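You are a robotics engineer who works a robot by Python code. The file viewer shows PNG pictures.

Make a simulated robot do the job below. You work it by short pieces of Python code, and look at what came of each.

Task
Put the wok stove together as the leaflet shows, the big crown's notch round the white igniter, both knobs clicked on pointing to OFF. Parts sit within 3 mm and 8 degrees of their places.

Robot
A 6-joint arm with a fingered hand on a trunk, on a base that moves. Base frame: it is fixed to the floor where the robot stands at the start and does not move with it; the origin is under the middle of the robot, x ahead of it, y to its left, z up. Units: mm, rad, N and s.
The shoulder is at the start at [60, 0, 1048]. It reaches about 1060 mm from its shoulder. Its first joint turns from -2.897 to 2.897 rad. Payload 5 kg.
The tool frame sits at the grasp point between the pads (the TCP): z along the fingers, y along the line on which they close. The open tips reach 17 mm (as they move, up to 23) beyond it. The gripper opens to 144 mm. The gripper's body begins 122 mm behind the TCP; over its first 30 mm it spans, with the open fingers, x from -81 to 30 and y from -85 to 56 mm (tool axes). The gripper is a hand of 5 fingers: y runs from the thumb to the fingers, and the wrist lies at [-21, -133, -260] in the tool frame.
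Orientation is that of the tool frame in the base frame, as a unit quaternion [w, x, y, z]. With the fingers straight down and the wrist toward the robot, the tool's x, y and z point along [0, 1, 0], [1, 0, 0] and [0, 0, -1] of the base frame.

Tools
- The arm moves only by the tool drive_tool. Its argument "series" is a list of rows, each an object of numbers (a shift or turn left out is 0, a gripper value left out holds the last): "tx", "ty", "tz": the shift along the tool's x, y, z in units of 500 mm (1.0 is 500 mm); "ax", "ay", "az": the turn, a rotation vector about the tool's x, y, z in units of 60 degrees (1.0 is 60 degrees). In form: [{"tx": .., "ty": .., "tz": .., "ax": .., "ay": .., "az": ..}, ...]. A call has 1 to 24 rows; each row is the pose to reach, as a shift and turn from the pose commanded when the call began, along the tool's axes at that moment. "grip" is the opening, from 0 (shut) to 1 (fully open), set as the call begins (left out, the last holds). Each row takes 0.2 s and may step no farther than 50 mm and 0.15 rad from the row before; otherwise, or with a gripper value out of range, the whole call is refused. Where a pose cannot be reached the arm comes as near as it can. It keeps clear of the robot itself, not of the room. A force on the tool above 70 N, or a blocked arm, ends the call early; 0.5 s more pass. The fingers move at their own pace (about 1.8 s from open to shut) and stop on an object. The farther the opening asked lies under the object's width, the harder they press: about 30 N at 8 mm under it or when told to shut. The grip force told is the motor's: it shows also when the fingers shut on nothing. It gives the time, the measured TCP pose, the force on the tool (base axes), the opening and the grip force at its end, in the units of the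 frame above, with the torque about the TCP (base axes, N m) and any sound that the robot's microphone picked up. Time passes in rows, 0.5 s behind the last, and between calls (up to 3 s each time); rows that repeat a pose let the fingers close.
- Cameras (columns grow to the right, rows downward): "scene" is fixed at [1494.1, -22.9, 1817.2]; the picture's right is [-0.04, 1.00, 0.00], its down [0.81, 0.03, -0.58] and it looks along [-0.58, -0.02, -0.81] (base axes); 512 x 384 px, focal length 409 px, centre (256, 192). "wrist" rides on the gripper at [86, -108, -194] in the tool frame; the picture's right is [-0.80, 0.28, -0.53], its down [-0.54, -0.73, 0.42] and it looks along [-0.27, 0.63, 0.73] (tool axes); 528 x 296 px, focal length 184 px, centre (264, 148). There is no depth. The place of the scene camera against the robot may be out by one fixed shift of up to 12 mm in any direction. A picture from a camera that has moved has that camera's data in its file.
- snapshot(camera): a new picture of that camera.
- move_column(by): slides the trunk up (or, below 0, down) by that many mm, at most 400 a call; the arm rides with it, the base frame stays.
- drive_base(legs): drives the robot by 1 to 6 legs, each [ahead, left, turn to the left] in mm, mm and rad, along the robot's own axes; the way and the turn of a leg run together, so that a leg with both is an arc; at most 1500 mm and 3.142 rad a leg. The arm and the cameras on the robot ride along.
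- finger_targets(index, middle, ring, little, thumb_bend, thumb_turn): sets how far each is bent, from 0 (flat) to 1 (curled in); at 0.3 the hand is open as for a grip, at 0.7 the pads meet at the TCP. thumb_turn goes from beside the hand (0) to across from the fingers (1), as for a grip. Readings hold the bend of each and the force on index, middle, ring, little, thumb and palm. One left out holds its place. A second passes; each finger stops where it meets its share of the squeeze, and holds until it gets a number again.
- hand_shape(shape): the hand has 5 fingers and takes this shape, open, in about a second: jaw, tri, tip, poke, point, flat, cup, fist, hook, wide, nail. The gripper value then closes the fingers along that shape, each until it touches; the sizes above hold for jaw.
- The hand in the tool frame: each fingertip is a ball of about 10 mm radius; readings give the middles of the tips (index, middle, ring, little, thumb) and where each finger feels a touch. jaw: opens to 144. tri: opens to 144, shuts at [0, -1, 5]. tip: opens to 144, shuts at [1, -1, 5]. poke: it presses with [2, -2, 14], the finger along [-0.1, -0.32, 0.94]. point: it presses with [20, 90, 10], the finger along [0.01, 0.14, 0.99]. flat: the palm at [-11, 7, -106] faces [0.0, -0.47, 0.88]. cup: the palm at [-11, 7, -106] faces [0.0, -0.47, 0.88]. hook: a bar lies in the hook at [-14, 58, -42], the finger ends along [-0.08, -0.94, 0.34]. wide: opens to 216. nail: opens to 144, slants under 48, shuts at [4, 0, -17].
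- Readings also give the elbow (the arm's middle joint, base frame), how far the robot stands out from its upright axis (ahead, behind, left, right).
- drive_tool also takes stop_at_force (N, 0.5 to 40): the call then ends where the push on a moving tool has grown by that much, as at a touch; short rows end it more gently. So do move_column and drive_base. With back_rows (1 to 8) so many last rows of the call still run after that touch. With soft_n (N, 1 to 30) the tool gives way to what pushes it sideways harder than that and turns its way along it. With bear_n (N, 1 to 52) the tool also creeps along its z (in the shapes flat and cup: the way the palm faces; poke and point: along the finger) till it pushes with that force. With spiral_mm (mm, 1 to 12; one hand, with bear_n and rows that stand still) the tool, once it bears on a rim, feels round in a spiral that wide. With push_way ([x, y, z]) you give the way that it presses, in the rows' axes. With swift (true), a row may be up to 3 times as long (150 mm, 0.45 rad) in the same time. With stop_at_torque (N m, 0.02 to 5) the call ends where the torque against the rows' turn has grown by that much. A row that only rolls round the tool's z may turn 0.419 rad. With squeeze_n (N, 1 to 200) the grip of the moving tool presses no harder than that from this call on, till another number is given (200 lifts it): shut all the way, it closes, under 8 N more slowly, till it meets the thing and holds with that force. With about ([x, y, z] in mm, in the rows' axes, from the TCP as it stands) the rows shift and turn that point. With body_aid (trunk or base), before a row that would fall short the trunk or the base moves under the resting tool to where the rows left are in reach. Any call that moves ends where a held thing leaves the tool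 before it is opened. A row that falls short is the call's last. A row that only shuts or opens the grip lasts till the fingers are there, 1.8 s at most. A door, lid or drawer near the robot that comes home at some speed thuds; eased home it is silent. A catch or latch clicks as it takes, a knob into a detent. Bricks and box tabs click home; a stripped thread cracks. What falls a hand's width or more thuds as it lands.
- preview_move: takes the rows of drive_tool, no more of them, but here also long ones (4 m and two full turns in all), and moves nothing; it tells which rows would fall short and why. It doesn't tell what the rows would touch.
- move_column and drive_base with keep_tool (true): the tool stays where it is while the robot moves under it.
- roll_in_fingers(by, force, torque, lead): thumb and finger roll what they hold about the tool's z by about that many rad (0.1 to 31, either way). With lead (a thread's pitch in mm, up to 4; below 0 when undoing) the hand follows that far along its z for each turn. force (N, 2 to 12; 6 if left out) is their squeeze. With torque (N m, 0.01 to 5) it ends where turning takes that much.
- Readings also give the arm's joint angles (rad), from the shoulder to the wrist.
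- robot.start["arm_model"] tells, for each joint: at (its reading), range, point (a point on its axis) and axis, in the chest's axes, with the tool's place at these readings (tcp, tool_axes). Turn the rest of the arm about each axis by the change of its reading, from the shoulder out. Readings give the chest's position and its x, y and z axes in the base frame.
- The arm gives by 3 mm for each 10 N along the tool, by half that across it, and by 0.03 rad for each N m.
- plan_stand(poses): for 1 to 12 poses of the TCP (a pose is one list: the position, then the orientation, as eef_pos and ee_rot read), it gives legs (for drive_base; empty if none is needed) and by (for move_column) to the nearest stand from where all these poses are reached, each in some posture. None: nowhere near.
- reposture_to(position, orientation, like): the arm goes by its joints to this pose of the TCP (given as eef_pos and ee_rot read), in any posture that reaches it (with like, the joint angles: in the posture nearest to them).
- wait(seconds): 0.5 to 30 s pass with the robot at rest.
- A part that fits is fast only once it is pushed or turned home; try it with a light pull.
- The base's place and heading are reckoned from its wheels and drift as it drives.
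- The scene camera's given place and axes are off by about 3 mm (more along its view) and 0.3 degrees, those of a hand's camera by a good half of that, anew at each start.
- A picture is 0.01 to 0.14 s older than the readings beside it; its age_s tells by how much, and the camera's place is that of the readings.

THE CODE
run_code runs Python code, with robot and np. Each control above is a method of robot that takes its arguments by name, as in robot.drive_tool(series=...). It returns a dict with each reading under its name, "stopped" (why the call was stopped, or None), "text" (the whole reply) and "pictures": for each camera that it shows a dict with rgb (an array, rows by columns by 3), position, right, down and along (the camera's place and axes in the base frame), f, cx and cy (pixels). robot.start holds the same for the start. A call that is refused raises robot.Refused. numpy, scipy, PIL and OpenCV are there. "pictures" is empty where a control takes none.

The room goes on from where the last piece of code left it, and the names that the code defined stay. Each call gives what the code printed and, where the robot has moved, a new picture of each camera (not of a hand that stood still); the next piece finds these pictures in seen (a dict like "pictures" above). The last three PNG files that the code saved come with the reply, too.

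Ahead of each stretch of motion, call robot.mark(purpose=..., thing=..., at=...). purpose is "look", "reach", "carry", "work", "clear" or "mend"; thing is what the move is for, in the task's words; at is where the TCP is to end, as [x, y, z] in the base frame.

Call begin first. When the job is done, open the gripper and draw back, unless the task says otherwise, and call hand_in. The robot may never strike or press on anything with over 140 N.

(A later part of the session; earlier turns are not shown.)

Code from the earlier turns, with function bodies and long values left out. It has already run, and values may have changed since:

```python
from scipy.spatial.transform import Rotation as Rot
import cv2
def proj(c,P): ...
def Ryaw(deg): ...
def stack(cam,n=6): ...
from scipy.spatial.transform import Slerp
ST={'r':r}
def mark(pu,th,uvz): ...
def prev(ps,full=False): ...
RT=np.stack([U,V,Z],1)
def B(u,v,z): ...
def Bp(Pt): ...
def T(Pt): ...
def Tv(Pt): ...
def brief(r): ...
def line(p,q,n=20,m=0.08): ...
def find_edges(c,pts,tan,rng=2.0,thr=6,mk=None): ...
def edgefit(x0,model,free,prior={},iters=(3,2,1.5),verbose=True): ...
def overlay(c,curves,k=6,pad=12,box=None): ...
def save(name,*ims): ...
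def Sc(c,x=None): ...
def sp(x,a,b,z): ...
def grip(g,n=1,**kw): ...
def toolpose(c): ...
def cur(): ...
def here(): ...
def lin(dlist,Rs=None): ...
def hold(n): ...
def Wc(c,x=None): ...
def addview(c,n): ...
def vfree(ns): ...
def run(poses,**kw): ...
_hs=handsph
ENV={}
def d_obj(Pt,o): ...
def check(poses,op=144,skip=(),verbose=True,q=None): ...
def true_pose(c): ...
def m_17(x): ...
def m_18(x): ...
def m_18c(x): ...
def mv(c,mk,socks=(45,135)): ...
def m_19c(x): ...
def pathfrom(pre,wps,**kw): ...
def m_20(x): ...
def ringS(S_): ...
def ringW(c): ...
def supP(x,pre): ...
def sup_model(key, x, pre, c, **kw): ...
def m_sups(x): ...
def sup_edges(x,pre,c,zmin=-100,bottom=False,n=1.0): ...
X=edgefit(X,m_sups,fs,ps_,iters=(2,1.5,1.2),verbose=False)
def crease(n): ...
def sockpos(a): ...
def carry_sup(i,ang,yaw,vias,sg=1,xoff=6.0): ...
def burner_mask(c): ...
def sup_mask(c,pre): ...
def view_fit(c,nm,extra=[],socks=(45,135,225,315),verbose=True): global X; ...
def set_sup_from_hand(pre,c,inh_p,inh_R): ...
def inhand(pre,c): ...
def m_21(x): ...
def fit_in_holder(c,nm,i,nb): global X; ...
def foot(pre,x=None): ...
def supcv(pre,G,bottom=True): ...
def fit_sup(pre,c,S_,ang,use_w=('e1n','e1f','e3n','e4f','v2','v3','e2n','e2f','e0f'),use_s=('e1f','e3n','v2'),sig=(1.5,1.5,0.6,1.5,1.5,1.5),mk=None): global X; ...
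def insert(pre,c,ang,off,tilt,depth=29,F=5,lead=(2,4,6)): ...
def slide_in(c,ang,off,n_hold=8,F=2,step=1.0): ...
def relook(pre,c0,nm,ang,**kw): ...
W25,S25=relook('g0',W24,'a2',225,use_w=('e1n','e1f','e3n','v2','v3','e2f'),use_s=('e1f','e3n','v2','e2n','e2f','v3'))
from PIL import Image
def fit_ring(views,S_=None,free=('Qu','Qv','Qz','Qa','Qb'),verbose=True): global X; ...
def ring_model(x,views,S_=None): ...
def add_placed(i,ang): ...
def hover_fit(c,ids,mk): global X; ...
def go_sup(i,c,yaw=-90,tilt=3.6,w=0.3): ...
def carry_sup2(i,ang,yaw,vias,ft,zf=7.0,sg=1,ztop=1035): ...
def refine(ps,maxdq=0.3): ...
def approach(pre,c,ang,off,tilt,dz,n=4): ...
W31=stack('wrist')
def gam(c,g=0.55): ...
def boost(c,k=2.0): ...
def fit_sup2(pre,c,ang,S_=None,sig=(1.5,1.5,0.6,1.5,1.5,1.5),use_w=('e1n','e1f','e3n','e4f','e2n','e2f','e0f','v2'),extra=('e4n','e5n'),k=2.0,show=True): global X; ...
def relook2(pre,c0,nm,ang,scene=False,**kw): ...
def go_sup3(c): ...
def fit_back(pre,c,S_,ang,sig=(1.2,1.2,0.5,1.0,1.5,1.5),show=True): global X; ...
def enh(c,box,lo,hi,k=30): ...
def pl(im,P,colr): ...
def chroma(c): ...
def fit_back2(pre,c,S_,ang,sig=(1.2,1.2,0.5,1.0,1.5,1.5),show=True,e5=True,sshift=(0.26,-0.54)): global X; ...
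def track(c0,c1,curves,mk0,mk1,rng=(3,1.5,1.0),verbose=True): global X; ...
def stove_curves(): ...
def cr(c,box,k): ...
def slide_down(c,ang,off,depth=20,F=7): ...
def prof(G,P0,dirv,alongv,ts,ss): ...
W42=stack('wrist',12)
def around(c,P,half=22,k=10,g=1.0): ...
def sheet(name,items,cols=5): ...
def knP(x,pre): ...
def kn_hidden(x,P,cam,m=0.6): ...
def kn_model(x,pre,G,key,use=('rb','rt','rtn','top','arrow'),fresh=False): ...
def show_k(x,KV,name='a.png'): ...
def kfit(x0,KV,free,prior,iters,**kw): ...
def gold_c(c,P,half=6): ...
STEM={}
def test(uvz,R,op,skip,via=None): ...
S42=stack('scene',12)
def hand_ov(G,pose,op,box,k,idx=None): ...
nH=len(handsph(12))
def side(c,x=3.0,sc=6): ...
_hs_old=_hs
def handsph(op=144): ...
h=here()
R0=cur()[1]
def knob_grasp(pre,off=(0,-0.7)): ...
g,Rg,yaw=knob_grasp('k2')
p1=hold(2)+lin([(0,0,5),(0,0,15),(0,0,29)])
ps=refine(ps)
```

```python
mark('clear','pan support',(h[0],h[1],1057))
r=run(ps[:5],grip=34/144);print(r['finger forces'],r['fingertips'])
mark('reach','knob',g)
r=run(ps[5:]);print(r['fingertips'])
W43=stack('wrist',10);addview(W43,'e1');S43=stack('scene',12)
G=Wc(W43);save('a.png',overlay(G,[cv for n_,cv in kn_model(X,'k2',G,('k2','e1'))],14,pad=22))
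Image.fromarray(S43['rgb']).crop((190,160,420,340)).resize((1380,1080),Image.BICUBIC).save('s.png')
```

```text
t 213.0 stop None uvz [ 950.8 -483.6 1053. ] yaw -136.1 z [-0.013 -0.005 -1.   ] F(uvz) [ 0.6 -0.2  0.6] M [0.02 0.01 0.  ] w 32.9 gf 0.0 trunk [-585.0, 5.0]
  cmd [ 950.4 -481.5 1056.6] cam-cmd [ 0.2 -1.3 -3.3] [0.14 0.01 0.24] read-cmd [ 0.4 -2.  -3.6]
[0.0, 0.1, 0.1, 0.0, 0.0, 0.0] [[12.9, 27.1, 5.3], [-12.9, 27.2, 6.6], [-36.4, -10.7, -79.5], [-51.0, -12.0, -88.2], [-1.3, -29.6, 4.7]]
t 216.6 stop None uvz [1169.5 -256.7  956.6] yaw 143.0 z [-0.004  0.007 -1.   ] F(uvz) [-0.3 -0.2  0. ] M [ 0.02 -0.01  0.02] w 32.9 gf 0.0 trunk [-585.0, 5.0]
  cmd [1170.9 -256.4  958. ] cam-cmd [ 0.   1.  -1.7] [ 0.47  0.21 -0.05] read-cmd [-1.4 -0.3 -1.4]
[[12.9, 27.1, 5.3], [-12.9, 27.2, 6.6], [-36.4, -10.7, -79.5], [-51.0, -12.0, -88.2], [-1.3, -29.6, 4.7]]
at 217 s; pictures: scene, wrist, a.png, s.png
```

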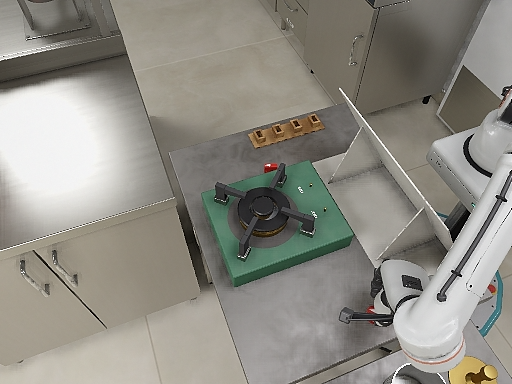

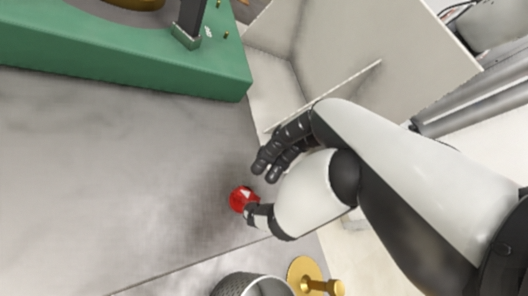

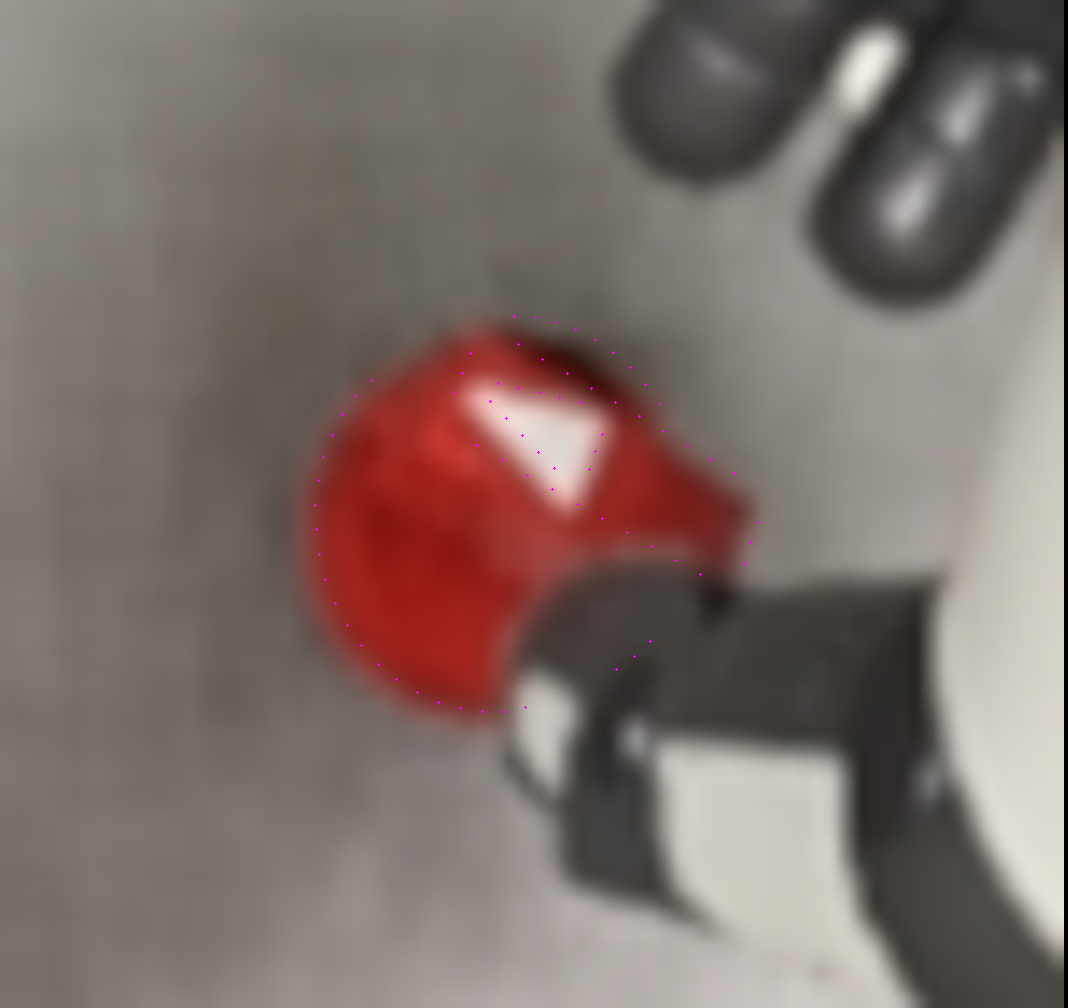

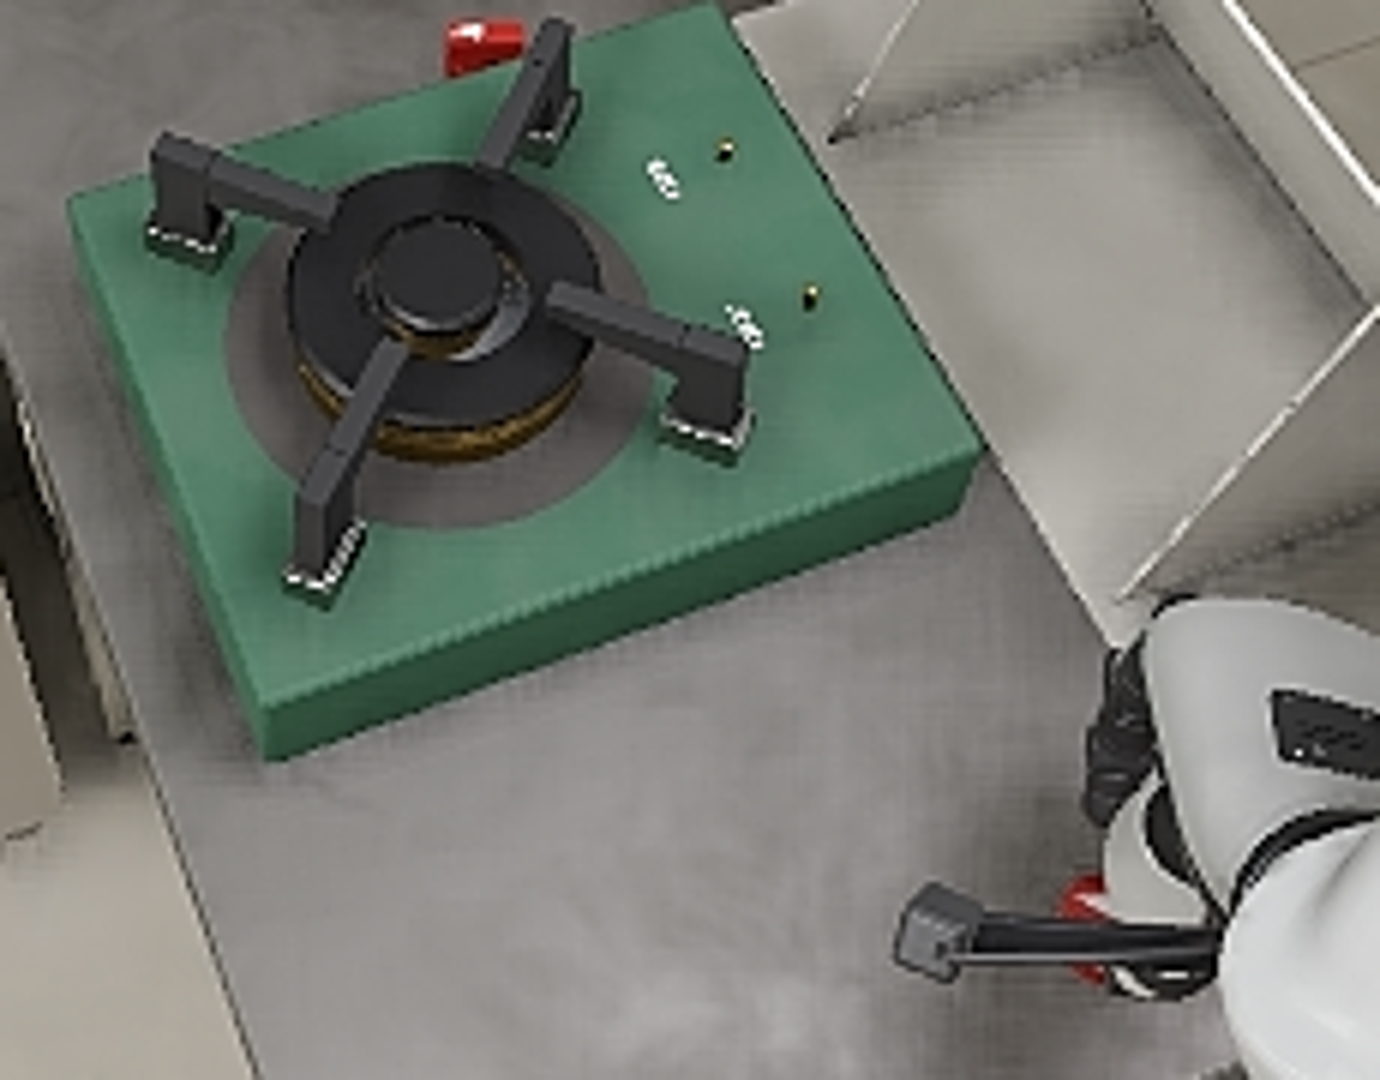

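```python
def tip_mask(c,r,grow=1.0):
    G=Wc(c);p_,R_=true_pose(c);m=np.ones((296,528),np.uint8);tp=np.array(r['fingertips'],float)
    chain=[(tp[4],tp[4]+[1,-16,-18],10),(tp[4]+[1,-16,-18],tp[4]+[3,-20,-46],11.5),(tp[0],tp[0]+[0,16,-16],9),(tp[1],tp[1]+[0,16,-16],9)]
    for a,b,rr in chain:
        for t in np.linspace(0,1,6):
            P_=p_+R_@(a+(b-a)*t);uv=proj(G,P_);cv2.circle(m,(int(uv[0]*16),int(uv[1]*16)),int(16*(rr*G['f']/((P_-G['position'])@G['along'])+grow)),0,-1,8,4)
    m[0]=m[-1]=0;m[:,0]=m[:,-1]=0
    return cv2.distanceTransform(m,cv2.DIST_L2,3)+2.5
def kview(c,pre,r,free,prior,iters=(2,1.3,1.0),use=('rb','rt','top','arrow'),show='a.png'):
    global X
    mk=tip_mask(c,r);key=(pre,c['nm'],'v');cb=boost(c,1.5)
    kn_model(X,pre,Wc(c),key,use,fresh=True)
    m=lambda x:[(n_,Wc(cb,x),cv,mk) for n_,cv in kn_model(x,pre,Wc(c,x),key,use) if n_ not in('topL','topF') or True]
    X=edgefit(X,m,free,prior,iters=iters)
    cv=[]
    for n_,G,(P_,t_),_ in m(X):
        e,nn,ok=find_edges(G,P_,t_,1.0,mk=mk)
        if ok.any():cv.append((P_[ok],t_[ok]))
    if show:save(show,overlay(Wc(cb),cv,18,pad=8))
    p_,R_=true_pose(c);o,R=knP(X,pre);ip=R_.T@(Bp(o)-p_);iR=R_.T@RT@R
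    print('tcp',T(p_),'knob in hand',ip,np.degrees(Rot.from_matrix(iR@np.diag([1,-1,-1])).as_rotvec()));return ip,iR
r43=ST['r']
kview(W43,'k2',r43,vfree(['e1'])+['k2t'],{**{'e1_'+k:(0,s) for k,s in zip('xyzabc',(1.5,1.5,1.0,.1,.1,.1))},'k2t':(X['k2t'],0.4)})
```

```text
e1_x=-1.25(0.57)  e1_y=0.80(0.56)  e1_z=-0.20(0.73)  e1_a=0.00(0.10)  e1_b=0.04(0.11)  e1_c=0.01(0.10)  k2t=-127.15(0.37)
rb:20 -0.00/0.21  rt:8 -0.03/0.20  topL:3 -0.29/0.40  topR:6 -0.11/0.37  topF:0 0.00/0.00  topB:2 -0.14/0.00  arrowL:5 0.06/0.06  arrowR:5 -0.10/0.14  arrowB:3 0.03/0.06
tcp [1170.081 -254.139  956.134] knob in hand [ 1.534 -3.132 55.603] [0.493 0.241 0.027]
at 217 s; pictures: a.png
```

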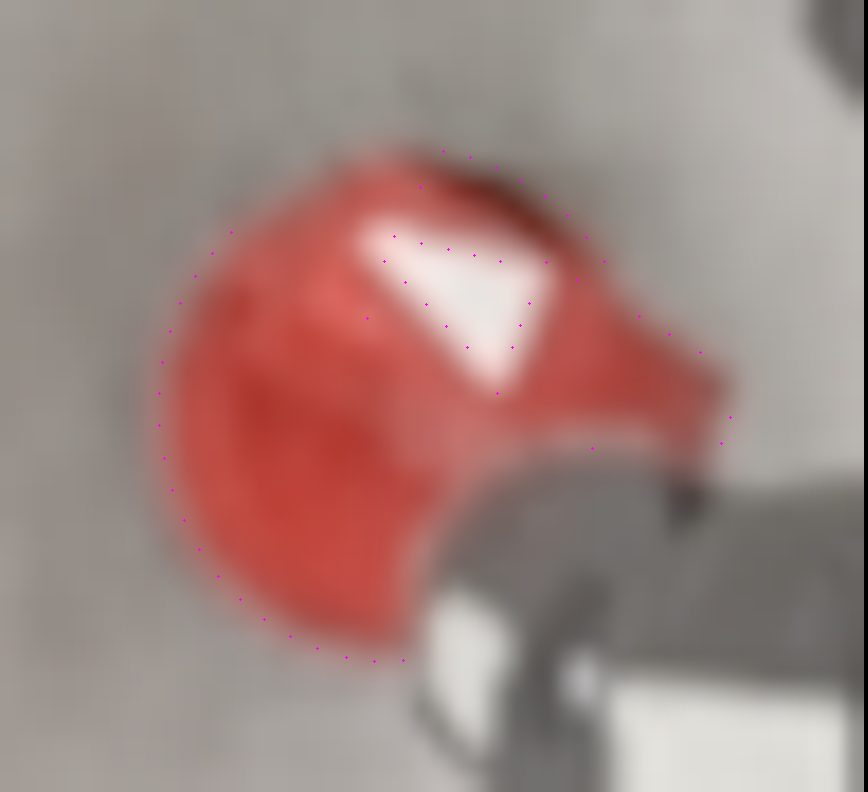

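```python
def go_knob(pre,c,zt=928.6,w=0.55,off=(0,-0.7),**kw):
    pt,Rt=true_pose(c);p0,R0=cur();pt=w*pt+(1-w)*p0;Rt=Slerp([0,1],Rot.from_matrix([R0,Rt]))(0.5).as_matrix();ST['cmd']=(pt,Rt)
    g,Rg,yaw=knob_grasp(pre,off);g[2]=zt;h=here();sl=Slerp([0,1],Rot.from_matrix([Rt,Rg]))
    ts=[(.5,.1),(1,.3),(1,.55),(1,.78),(1,.93),(1,1)]
    ps=[(B(*(h[:2]+(g[:2]-h[:2])*a),h[2]+(g[2]-h[2])*b),sl(a).as_matrix()) for a,b in ts]
    mark('reach','knob',g);r=run(ps,**kw);print(r['fingertips'],r['finger forces']);return r
r=go_knob('k2',W43)
W44=stack('wrist',10);addview(W44,'e2')
kview(W44,'k2',r,vfree(['e2']),{'e2_'+k:(0,s) for k,s in zip('xyzabc',(1.5,1.5,1.0,.1,.1,.1))})
```

```text
t 218.1 stop None uvz [1172.6 -257.4  927.3] yaw 142.9 z [-0.002 -0.    -1.   ] F(uvz) [ 0.4 -0.2  0.1] M [0.02 0.01 0.01] w 32.9 gf 0.0 trunk [-585.0, 5.0]
  cmd [1170.9 -256.4  928.6] cam-cmd [ 2.7 -2.3 -0.8] [-0.03  0.1   0.01] read-cmd [ 1.7 -1.1 -1.3]
[[12.9, 27.1, 5.3], [-12.9, 27.2, 6.6], [-36.4, -10.7, -79.5], [-51.0, -12.0, -88.2], [-1.3, -29.6, 4.7]] [0.1, 0.0, 0.1, 0.0, 0.0, 0.1]
e2_x=-2.60(0.55)  e2_y=2.57(0.58)  e2_z=-0.33(0.73)  e2_a=0.02(0.10)  e2_b=0.02(0.10)  e2_c=0.02(0.10)
rb:15 -0.02/0.14  rt:1 -0.01/0.00  topL:4 0.66/0.13  topR:7 -0.24/0.29  topF:0 0.00/0.00  topB:3 -0.19/0.10  arrowL:5 -0.02/0.10  arrowR:5 -0.22/0.11  arrowB:3 0.20/0.06
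tcp [1172.313 -255.275  927.458] knob in hand [ 1.707 -0.234 26.96 ] [ 0.094 -0.071  0.026]
at 218 s; pictures: scene, wrist, a.png
```

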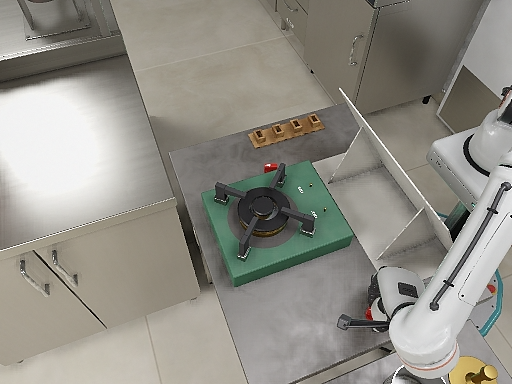

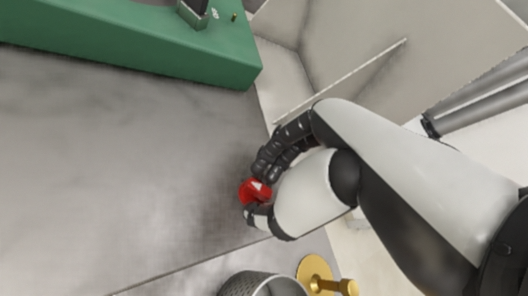

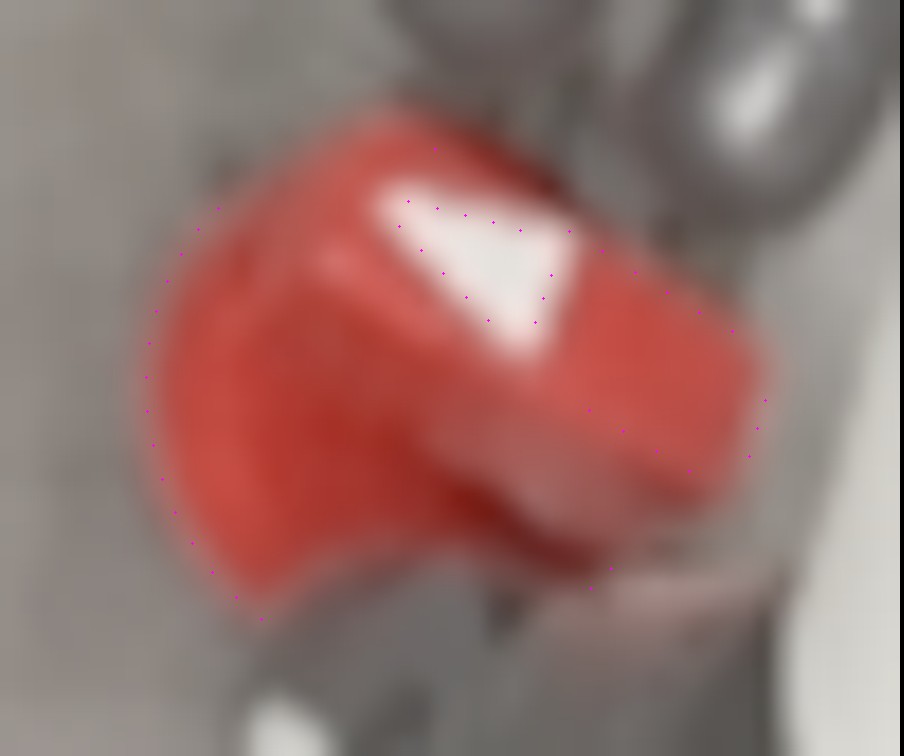

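```python
r=grip(0.0,squeeze_n=30)
W45=stack('wrist',10);addview(W45,'e3')
for k in'xyzabc':X['e3_'+k]=X['e2_'+k]
print(toolpose(W45)[0]-toolpose(W44)[0])
for k in'uvztab':X['h2'+k]=X['k2'+k]
M=track(W44,W45,[('eb',line(sp(X,X['hw'],X['vb']+10,900.5),sp(X,X['hw'],X['vf']-10,900.5),30,.05),0),('ef',line(sp(X,X['hw']-10,X['vf'],969),sp(X,20,X['vf'],969),10,.05),0)],None,None,verbose=False)
for k in'xyzabc':X['e3_'+k]=X['e2_'+k]
ipk,iRk=kview(W45,'h2',r,['h2'+k for k in'uvztab'],{'h2'+k:(X['h2'+k],s) for k,s in zip('uvztab',(1.5,1.5,0.3,2,1,1))})
```

```text
t 219.2 stop None uvz [1172.4 -257.5  927.3] yaw 142.9 z [-0.002 -0.    -1.   ] F(uvz) [-0.8 -0.2  0.9] M [0.02 0.02 0.01] w 13.7 gf 0.1 trunk [-585.0, 5.0]
   ['mean force: [0.06, -0.01, 0.17]', 'touch: [[12.1, 8.0, 8.7], [-5.6, 14.9, 15.4], -, -, [0.5, -10.9, 6.2]]']
  tips [[13.0, 13.9, 6.5], [-12.5, 18.5, 6.2], [-36.4, -10.7, -79.5], [-51.0, -12.0, -88.2], [-0.1, -19.4, 4.3]] ff [0.7, 0.7, 0.1, 0.0, 1.1, 0.0]
[ 0.004 -0.099 -0.002]
h2u=1172.57(0.27)  h2v=-259.40(0.24)  h2z=900.44(0.30)  h2t=-128.75(1.79)  h2a=1.39(0.85)  h2b=0.37(0.62)
rb:16 -0.00/0.13  rt:0 0.00/0.00  topL:3 -0.31/0.36  topR:1 0.08/0.00  topF:0 0.00/0.00  topB:1 -0.36/0.00  arrowL:4 0.02/0.07  arrowR:0 0.00/0.00  arrowB:3 0.01/0.07
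tcp [1172.275 -255.367  927.457] knob in hand [ 3.004 -2.709 27.012] [ 1.485 -0.423  1.641]
at 219 s; pictures: scene, wrist, a.png
```

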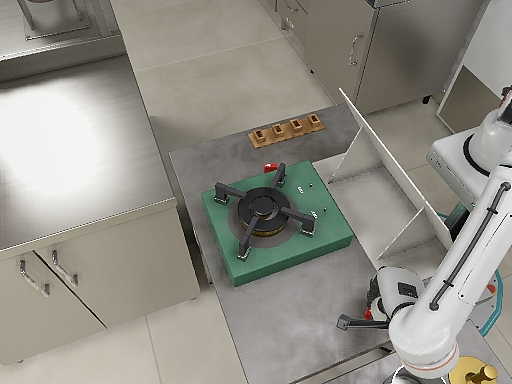

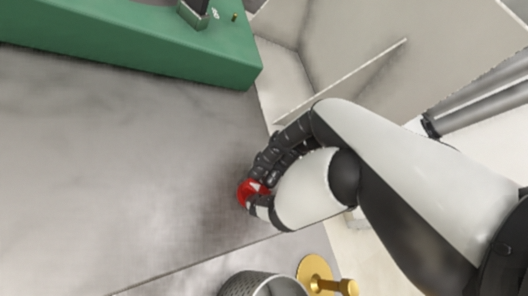

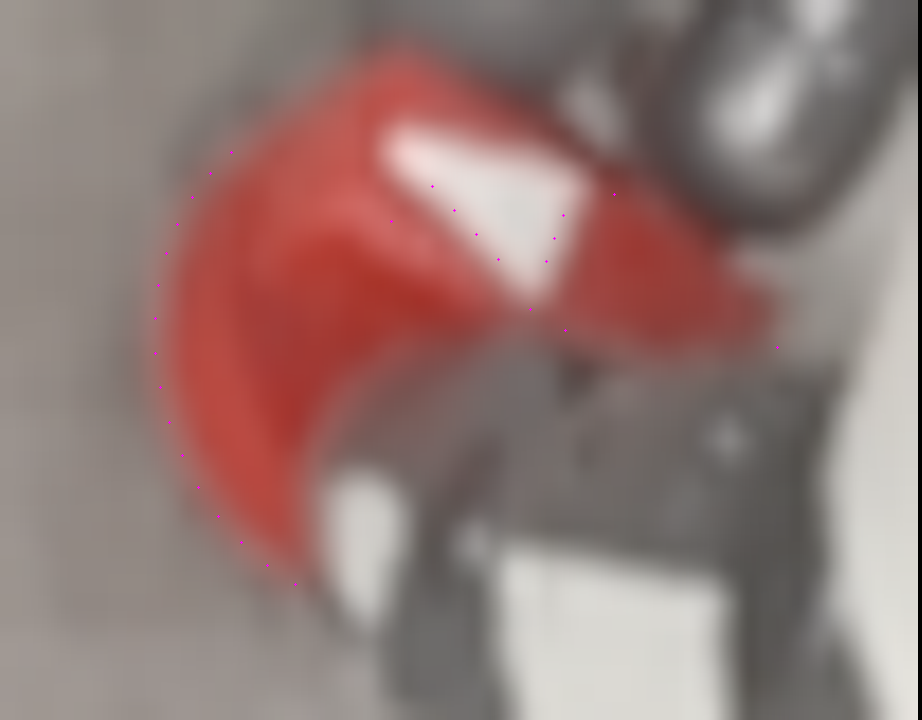

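```python
print(ST['r']['text'])
r=robot.wait(seconds=0.5);ST['r']=r;brief(r);print(r['fingertips'],r['finger forces'],r['bend'])
W46=stack('wrist',10);save('a.png',cr(W45,(228,160,288,220),14),cr(W46,(228,160,288,220),14))
```

```text
time: 219.2
eef_pos: [1176.7, 235.0, 927.3]
ee_rot: [-0.001, -0.627, 0.779, 0.0]
contact_force: [-0.6, -0.5, 0.9]
mean force: [0.06, -0.01, 0.17]
wrist_torque: [0.01, 0.03, 0.01]
grip_width: 13.7
grip_force: 0.1
shape: tri
bend: [0.67, 0.65, 0.95, 0.96, 0.66, 1.0]
finger forces: [0.7, 0.7, 0.1, 0.0, 1.1, 0.0]
fingertips: [[13.0, 13.9, 6.5], [-12.5, 18.5, 6.2], [-36.4, -10.7, -79.5], [-51.0, -12.0, -88.2], [-0.1, -19.4, 4.3]]
touch: [[12.1, 8.0, 8.7], [-5.6, 14.9, 15.4], -, -, [0.5, -10.9, 6.2]]
joint angles: [-0.564, 0.827, 0.0, 1.34, -0.84, 1.937, 2.224]
elbow: [1005.4, 421.2, 1387.5]
joints allow a turn about the tool's z of: [1.047, -2.443]
trunk travel left (down, up): [-585.0, 5.0]
robot x, y, heading: [736.8, 630.0, -1.13]
stands out: [710.0, 319.0, 407.0, 319.0]
chest position: [739.5, 629.6, 1175.4]
chest axes: [[0.4266, -0.9044, -0.0013], [0.9044, 0.4266, -0.0014], [0.0018, -0.0005, 1.0]]
t 219.7 stop None uvz [1172.5 -257.6  927.7] yaw 142.9 z [-0.002 -0.    -1.   ] F(uvz) [0.  0.1 1.3] M [-0.01  0.   -0.02] w 11.8 gf 21.1 trunk [-585.0, 5.0]
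   ['mean force: [-0.08, -0.39, 0.92]', 'touch: [[8.6, 14.2, 16.3], [-6.9, 14.0, 17.7], -, -, [-2.2, -15.0, 9.6]]']
[[12.1, 13.2, 6.6], [-13.8, 18.4, 5.5], [-35.8, -9.9, -82.6], [-50.9, -11.5, -91.3], [0.2, -18.1, 3.8]] [8.1, 9.5, 0.0, 0.1, 16.7, 0.0] [0.68, 0.65, 0.97, 0.98, 0.66, 1.0]
at 220 s; pictures: scene, wrist, a.png
```

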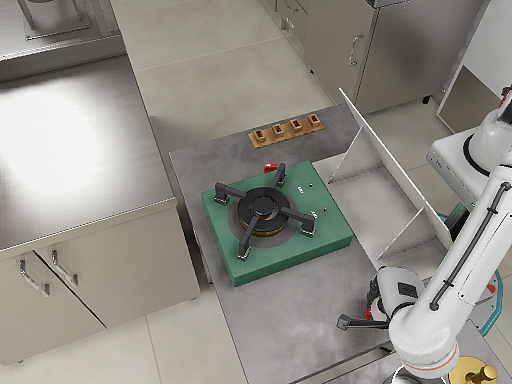

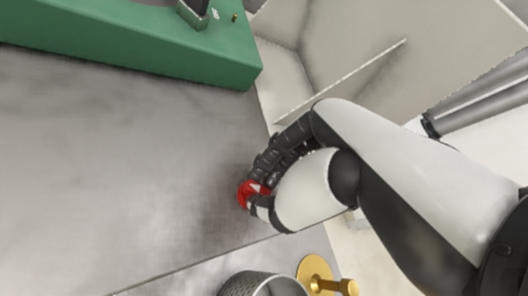

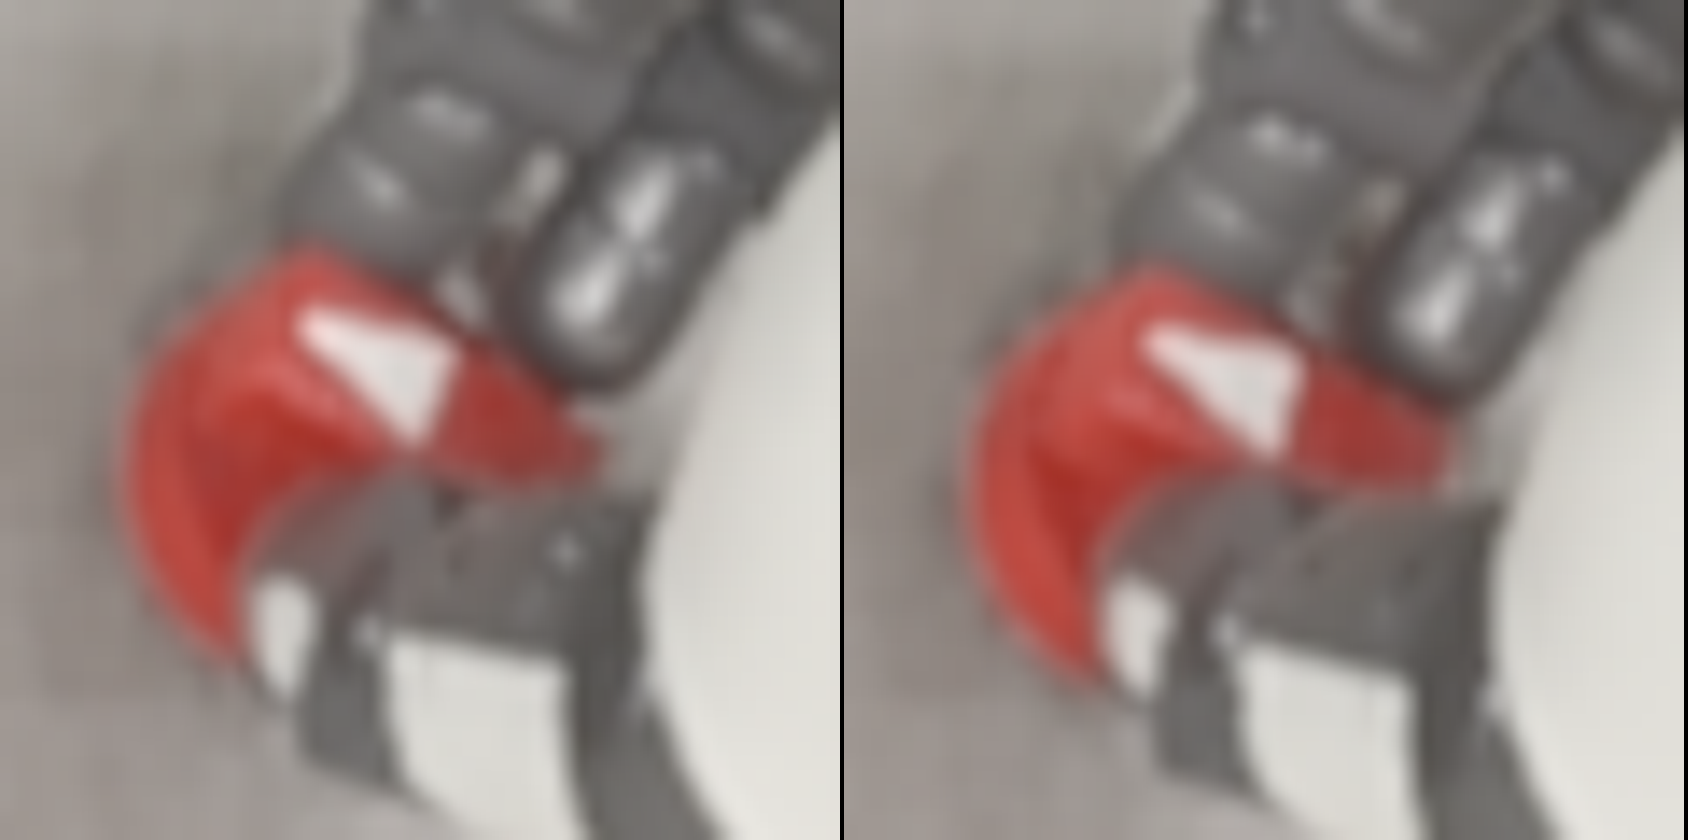

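```python
addview(W46,'e4')
for k in'xyzabc':X['e4_'+k]=X['e2_'+k]
ipk,iRk=kview(W46,'h2',r,['h2'+k for k in'uvztab'],{'h2'+k:(X['h2'+k],s) for k,s in zip('uvztab',(1.5,1.5,0.5,4,3,3))})
```

```text
h2u=1174.17(0.30)  h2v=-259.71(0.31)  h2z=900.37(0.50)  h2t=-125.63(2.47)  h2a=3.58(1.21)  h2b=-0.57(0.87)
rb:16 -0.00/0.09  rt:0 0.00/0.00  topL:1 -0.29/0.00  topR:2 -0.16/0.31  topF:0 0.00/0.00  topB:1 -0.88/0.00  arrowL:4 0.08/0.13  arrowR:0 0.00/0.00  arrowB:3 0.12/0.10
tcp [1172.281 -255.466  927.888] knob in hand [ 2.199 -4.1   27.517] [ 3.657  0.432 -1.499]
at 220 s; pictures: a.png
```

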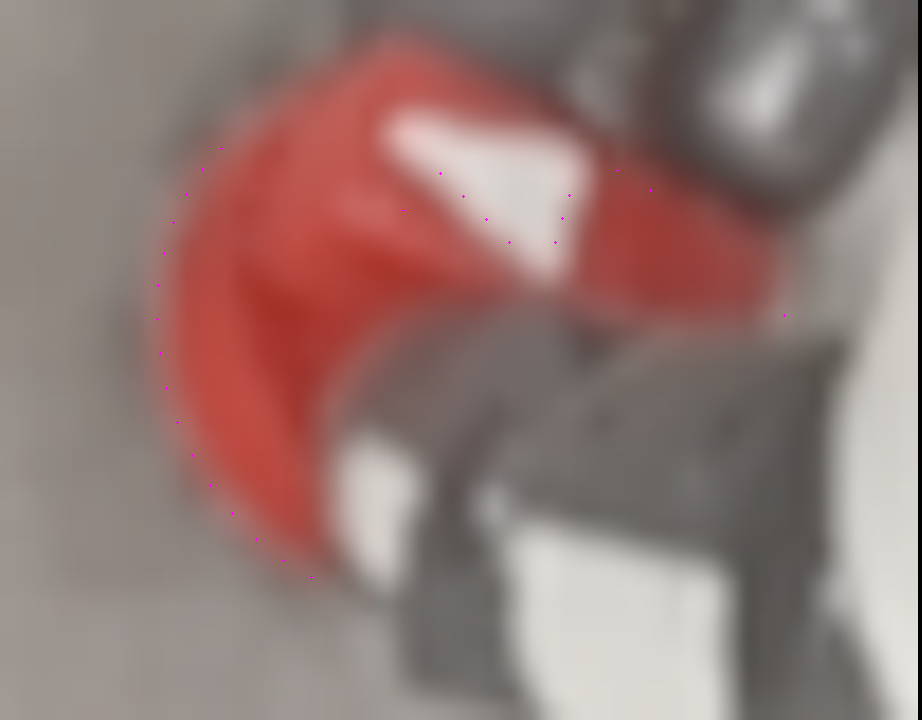

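```python
pt,Rt=true_pose(W46);ST['cmd']=(pt,Rt);dv=Rt@np.array([1.6,-2.3,0])+[0,0,2.0]
mark('mend','knob',T(pt+dv))
r=run([(pt,Rt),(pt+dv*0.5,Rt),(pt+dv,Rt)],grip=25/144);print(r['fingertips'],r['finger forces'])
W47=stack('wrist',10);addview(W47,'e5')
def table_curves_k2():
    return [('eb',line(sp(X,X['hw']+0.8,X['vb']+10,900.5),sp(X,X['hw']+0.8,X['vf']-10,900.5),30,.05),0)]
for k in'xyzabc':X['e5_'+k]=X['e2_'+k]*0.5
X.update(h2z=900.5,h2a=0,h2b=0)
ipk,iRk=kview(W47,'h2',r,['h2u','h2v','h2t','e5_z'],{'h2t':(-127,3),'e5_z':(X['e5_z'],1.0)})
```

```text
t 221.4 stop None uvz [1172.3 -259.7  930.1] yaw 142.9 z [-0.002 -0.    -1.   ] F(uvz) [-0.9  0.3  0. ] M [0.01 0.02 0.01] w 25.5 gf 0.0 trunk [-585.0, 5.0]
  cmd [1173.1 -258.1  929.9] cam-cmd [ 0.5 -2.6  1.5] [ 0.02  0.1  -0.01] read-cmd [-0.9 -1.6  0.2]
[[12.7, 21.6, 5.9], [-11.3, 23.6, 5.5], [-35.0, -10.3, -78.0], [-51.8, -12.2, -88.8], [0.2, -24.4, 4.2]] [0.1, 0.0, 0.1, 0.0, 0.0, 0.0]
h2u=1172.88(0.23)  h2v=-259.99(0.57)  h2t=-124.76(0.71)  e5_z=-1.06(0.93)
rb:14 -0.01/0.29  rt:1 -0.11/0.00  topL:7 -0.12/0.38  topR:7 -0.23/0.37  topF:1 -0.52/0.00  topB:3 -0.19/0.12  arrowL:5 -0.06/0.10  arrowR:5 0.02/0.09  arrowB:3 0.14/0.06
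tcp [1173.043 -258.995  930.354] knob in hand [ 0.824 -0.566 29.854] [ 0.181 -0.118 -2.357]
at 221 s; pictures: scene, wrist, a.png
```

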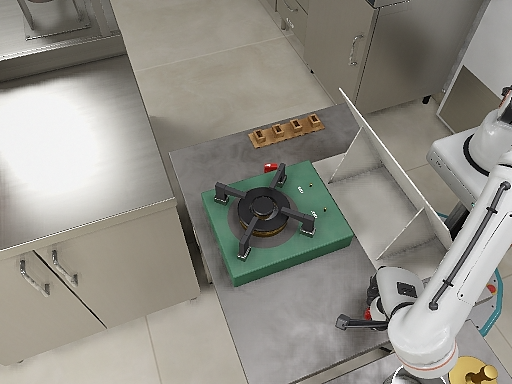

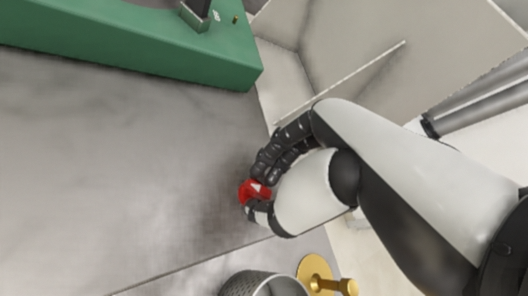

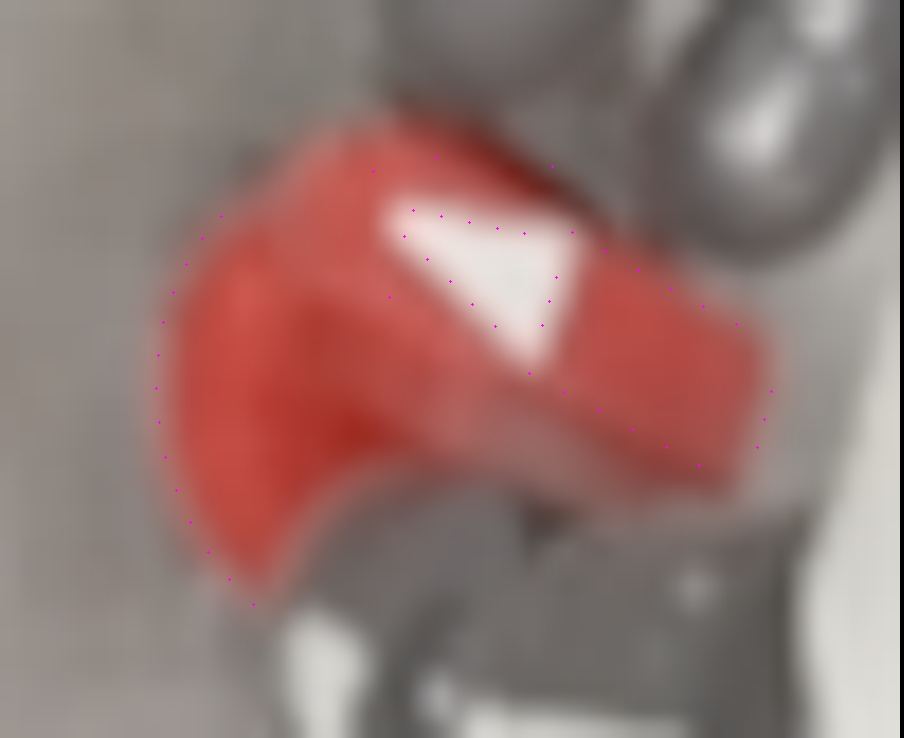

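```python
mark('reach','knob',here())
r=grip(0.0,n=4,squeeze_n=30)
W48=stack('wrist',10);addview(W48,'e6')
for k in'xyzabc':X['e6_'+k]=X['e5_'+k]
X['h2t']=-127
ipk,iRk=kview(W48,'h2',r,['h2'+k for k in'uvztab'],{'h2'+k:(X['h2'+k],s) for k,s in zip('uvztab',(1.5,1.5,0.4,2,2,2))})
```

```text
t 223.1 stop None uvz [1172.2 -259.6  929.9] yaw 142.9 z [-0.002 -0.    -1.   ] F(uvz) [ 0.   0.  -0.6] M [-0.01 -0.    0.  ] w 10.0 gf 29.8 trunk [-585.0, 5.0]
   ['mean force: [0.05, 0.11, 0.08]', 'touch: [[12.6, 7.1, 5.5], [-12.0, 7.9, 5.0], -, -, [-0.5, -7.3, 3.4]]']
  tips [[12.5, 14.1, 5.7], [-11.7, 14.5, 4.8], [-35.4, -8.7, -89.1], [-50.3, -10.0, -97.5], [-0.7, -15.0, 4.3]] ff [13.7, 12.8, 0.0, 0.0, 27.1, 0.0]
h2u=1173.85(0.33)  h2v=-259.63(0.29)  h2z=900.49(0.40)  h2t=-127.25(1.89)  h2a=2.02(1.24)  h2b=0.35(0.84)
rb:17 0.03/0.19  rt:0 0.00/0.00  topL:1 1.06/0.00  topR:1 0.40/0.00  topF:0 0.00/0.00  topB:0 0.00/0.00  arrowL:3 -0.20/0.04  arrowR:1 -0.30/0.00  arrowB:2 -0.02/0.08
tcp [1173.047 -258.774  930.25 ] knob in hand [ 0.134 -1.248 29.752] [ 2.195 -0.472  0.138]
at 223 s; pictures: scene, wrist, a.png
```

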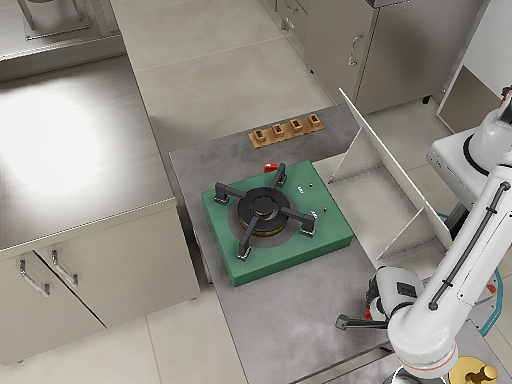

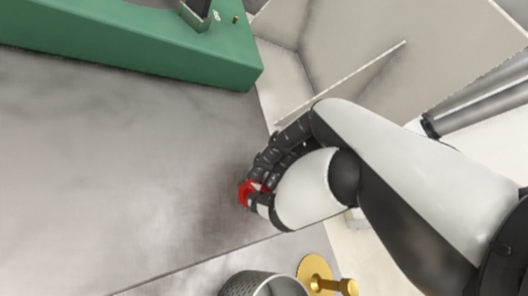

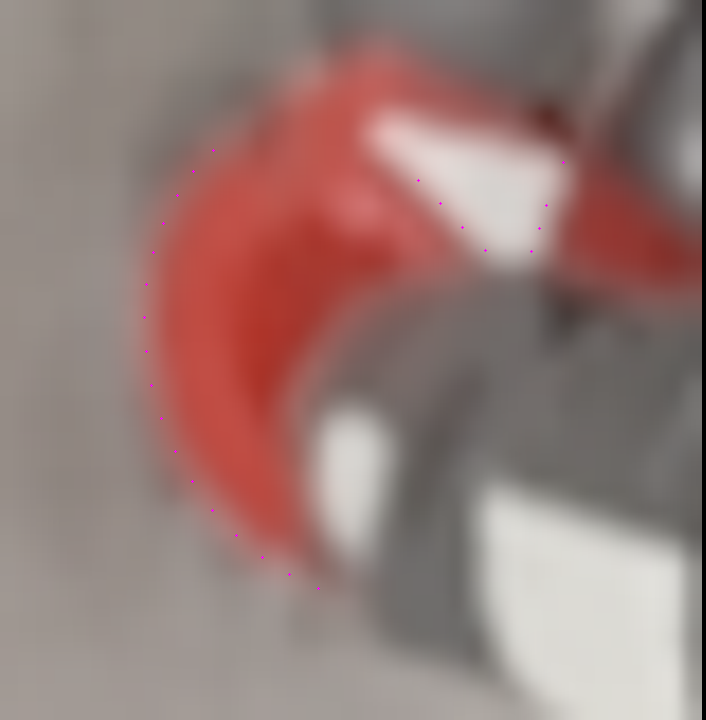

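```python
ENV.pop('knob2',None)
ST['cmd']=(0.6*true_pose(W48)[0]+0.4*cur()[0],cur()[1]);h=here();R0=cur()[1]
STEM['t1'][2]=STEM['t2'][2]=981.0
def place_pose(stem,ip,iR,zb):
    Rg=Ryaw(-180);g=np.array([STEM[stem][0],STEM[stem][1],zb])-Tv(Rg@ip);return g,Rg
g,Rg=place_pose('t2',np.array([0.2,-1.2,29.75]),None,988.0);print(g)
ps=pathfrom(lin([(0,0,4),(0,0,14)]),[((h[0]-6,h[1],975),R0),((1060,-258,1038),Ryaw(-197)),((g[0]+14,g[1],1042),Rg),((g[0],g[1],g[2]+12),Rg)],step=40,rad=35)+[(B(g[0],g[1],g[2]+z),Rg) for z in(6,2.5,0.8,0)]
ps=refine(ps);check(ps,12);prev(ps)
kb=np.array([T(p_+R_@np.array([0,-1,24])) for p_,R_ in ps]);print(sorted([(round(float(d_obj(kb,o).min()-20),0),n) for n,o in ENV.items()])[:5])
for a in kb:print(a.round(0),end=' ')
```

```text
[ 914.436 -261.2   1017.75 ]
rows 15 clear ['table 18@0', 'stem2 24@14', 'leaf 27@9', 'stove 33@14'] max dq 0.11 err 0.0001 min q6 1.37 min q2 0.25 q end [-0.22  0.27  1.98 -1.08  1.37  1.78]
every row is in reach
[(-10.0, 'table'), (-8.0, 'stem2'), (4.0, 'stove'), (34.0, 'A2'), (34.0, 'P2')]
[1174. -259.  910.] [1174. -259.  920.] [1169. -259.  941.] [1140. -259.  967.] [1107. -259.  987.] [1073. -258. 1005.] [1035. -259. 1015.] [ 996. -260. 1016.] [ 957. -261. 1017.] [ 926. -261. 1014.] [ 915. -261. 1006.] [ 915. -261. 1000.] [ 915. -261.  996.] [ 915. -261.  995.] [ 915. -261.  994.]
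at 223 s; pictures: scene, wrist
```

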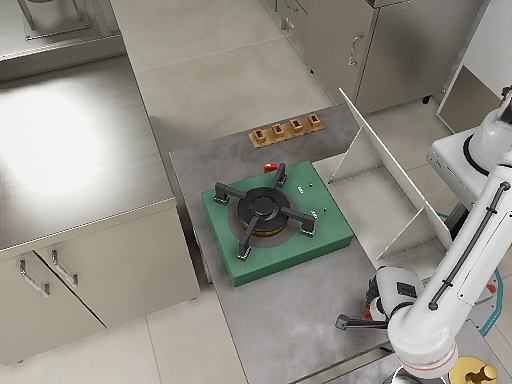

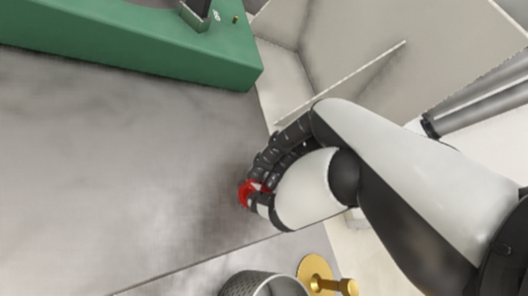

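```python
mark('carry','knob',g)
r=run(ps);print(r['fingertips'],r['finger forces'])
W49=stack('wrist',16);S49=stack('scene',12);addview(W49,'e7')
Image.fromarray(W49['rgb']).resize((1584,888),Image.BICUBIC).save('w.png')
Image.fromarray(S49['rgb']).crop((250,150,400,270)).resize((1200,960),Image.BICUBIC).save('s.png')
```

```text
t 226.5 stop None uvz [ 912.7 -263.5 1016.5] yaw -179.8 z [-0.006 -0.002 -1.   ] F(uvz) [ 0.4  0.4 -1.1] M [-0.02  0.02 -0.04] w 10.1 gf 29.7 trunk [-585.0, 5.0]
   ['touch: [[11.5, 6.6, 4.8], [-11.5, 7.6, 4.1], -, -, [0.1, -7.7, 3.3]]']
  cmd [ 914.4 -261.2 1017.8] cam-cmd [-0.7 -1.4  0.5] [-0.06  0.19 -0.13] read-cmd [-1.7 -2.3 -1.2]
[[12.4, 14.3, 5.7], [-11.7, 14.5, 4.8], [-36.6, -6.5, -92.8], [-53.0, -7.6, -100.5], [-0.2, -15.3, 2.3]] [13.6, 13.0, 0.0, 0.0, 26.9, 0.0]
at 227 s; pictures: scene, wrist, w.png, s.png
```

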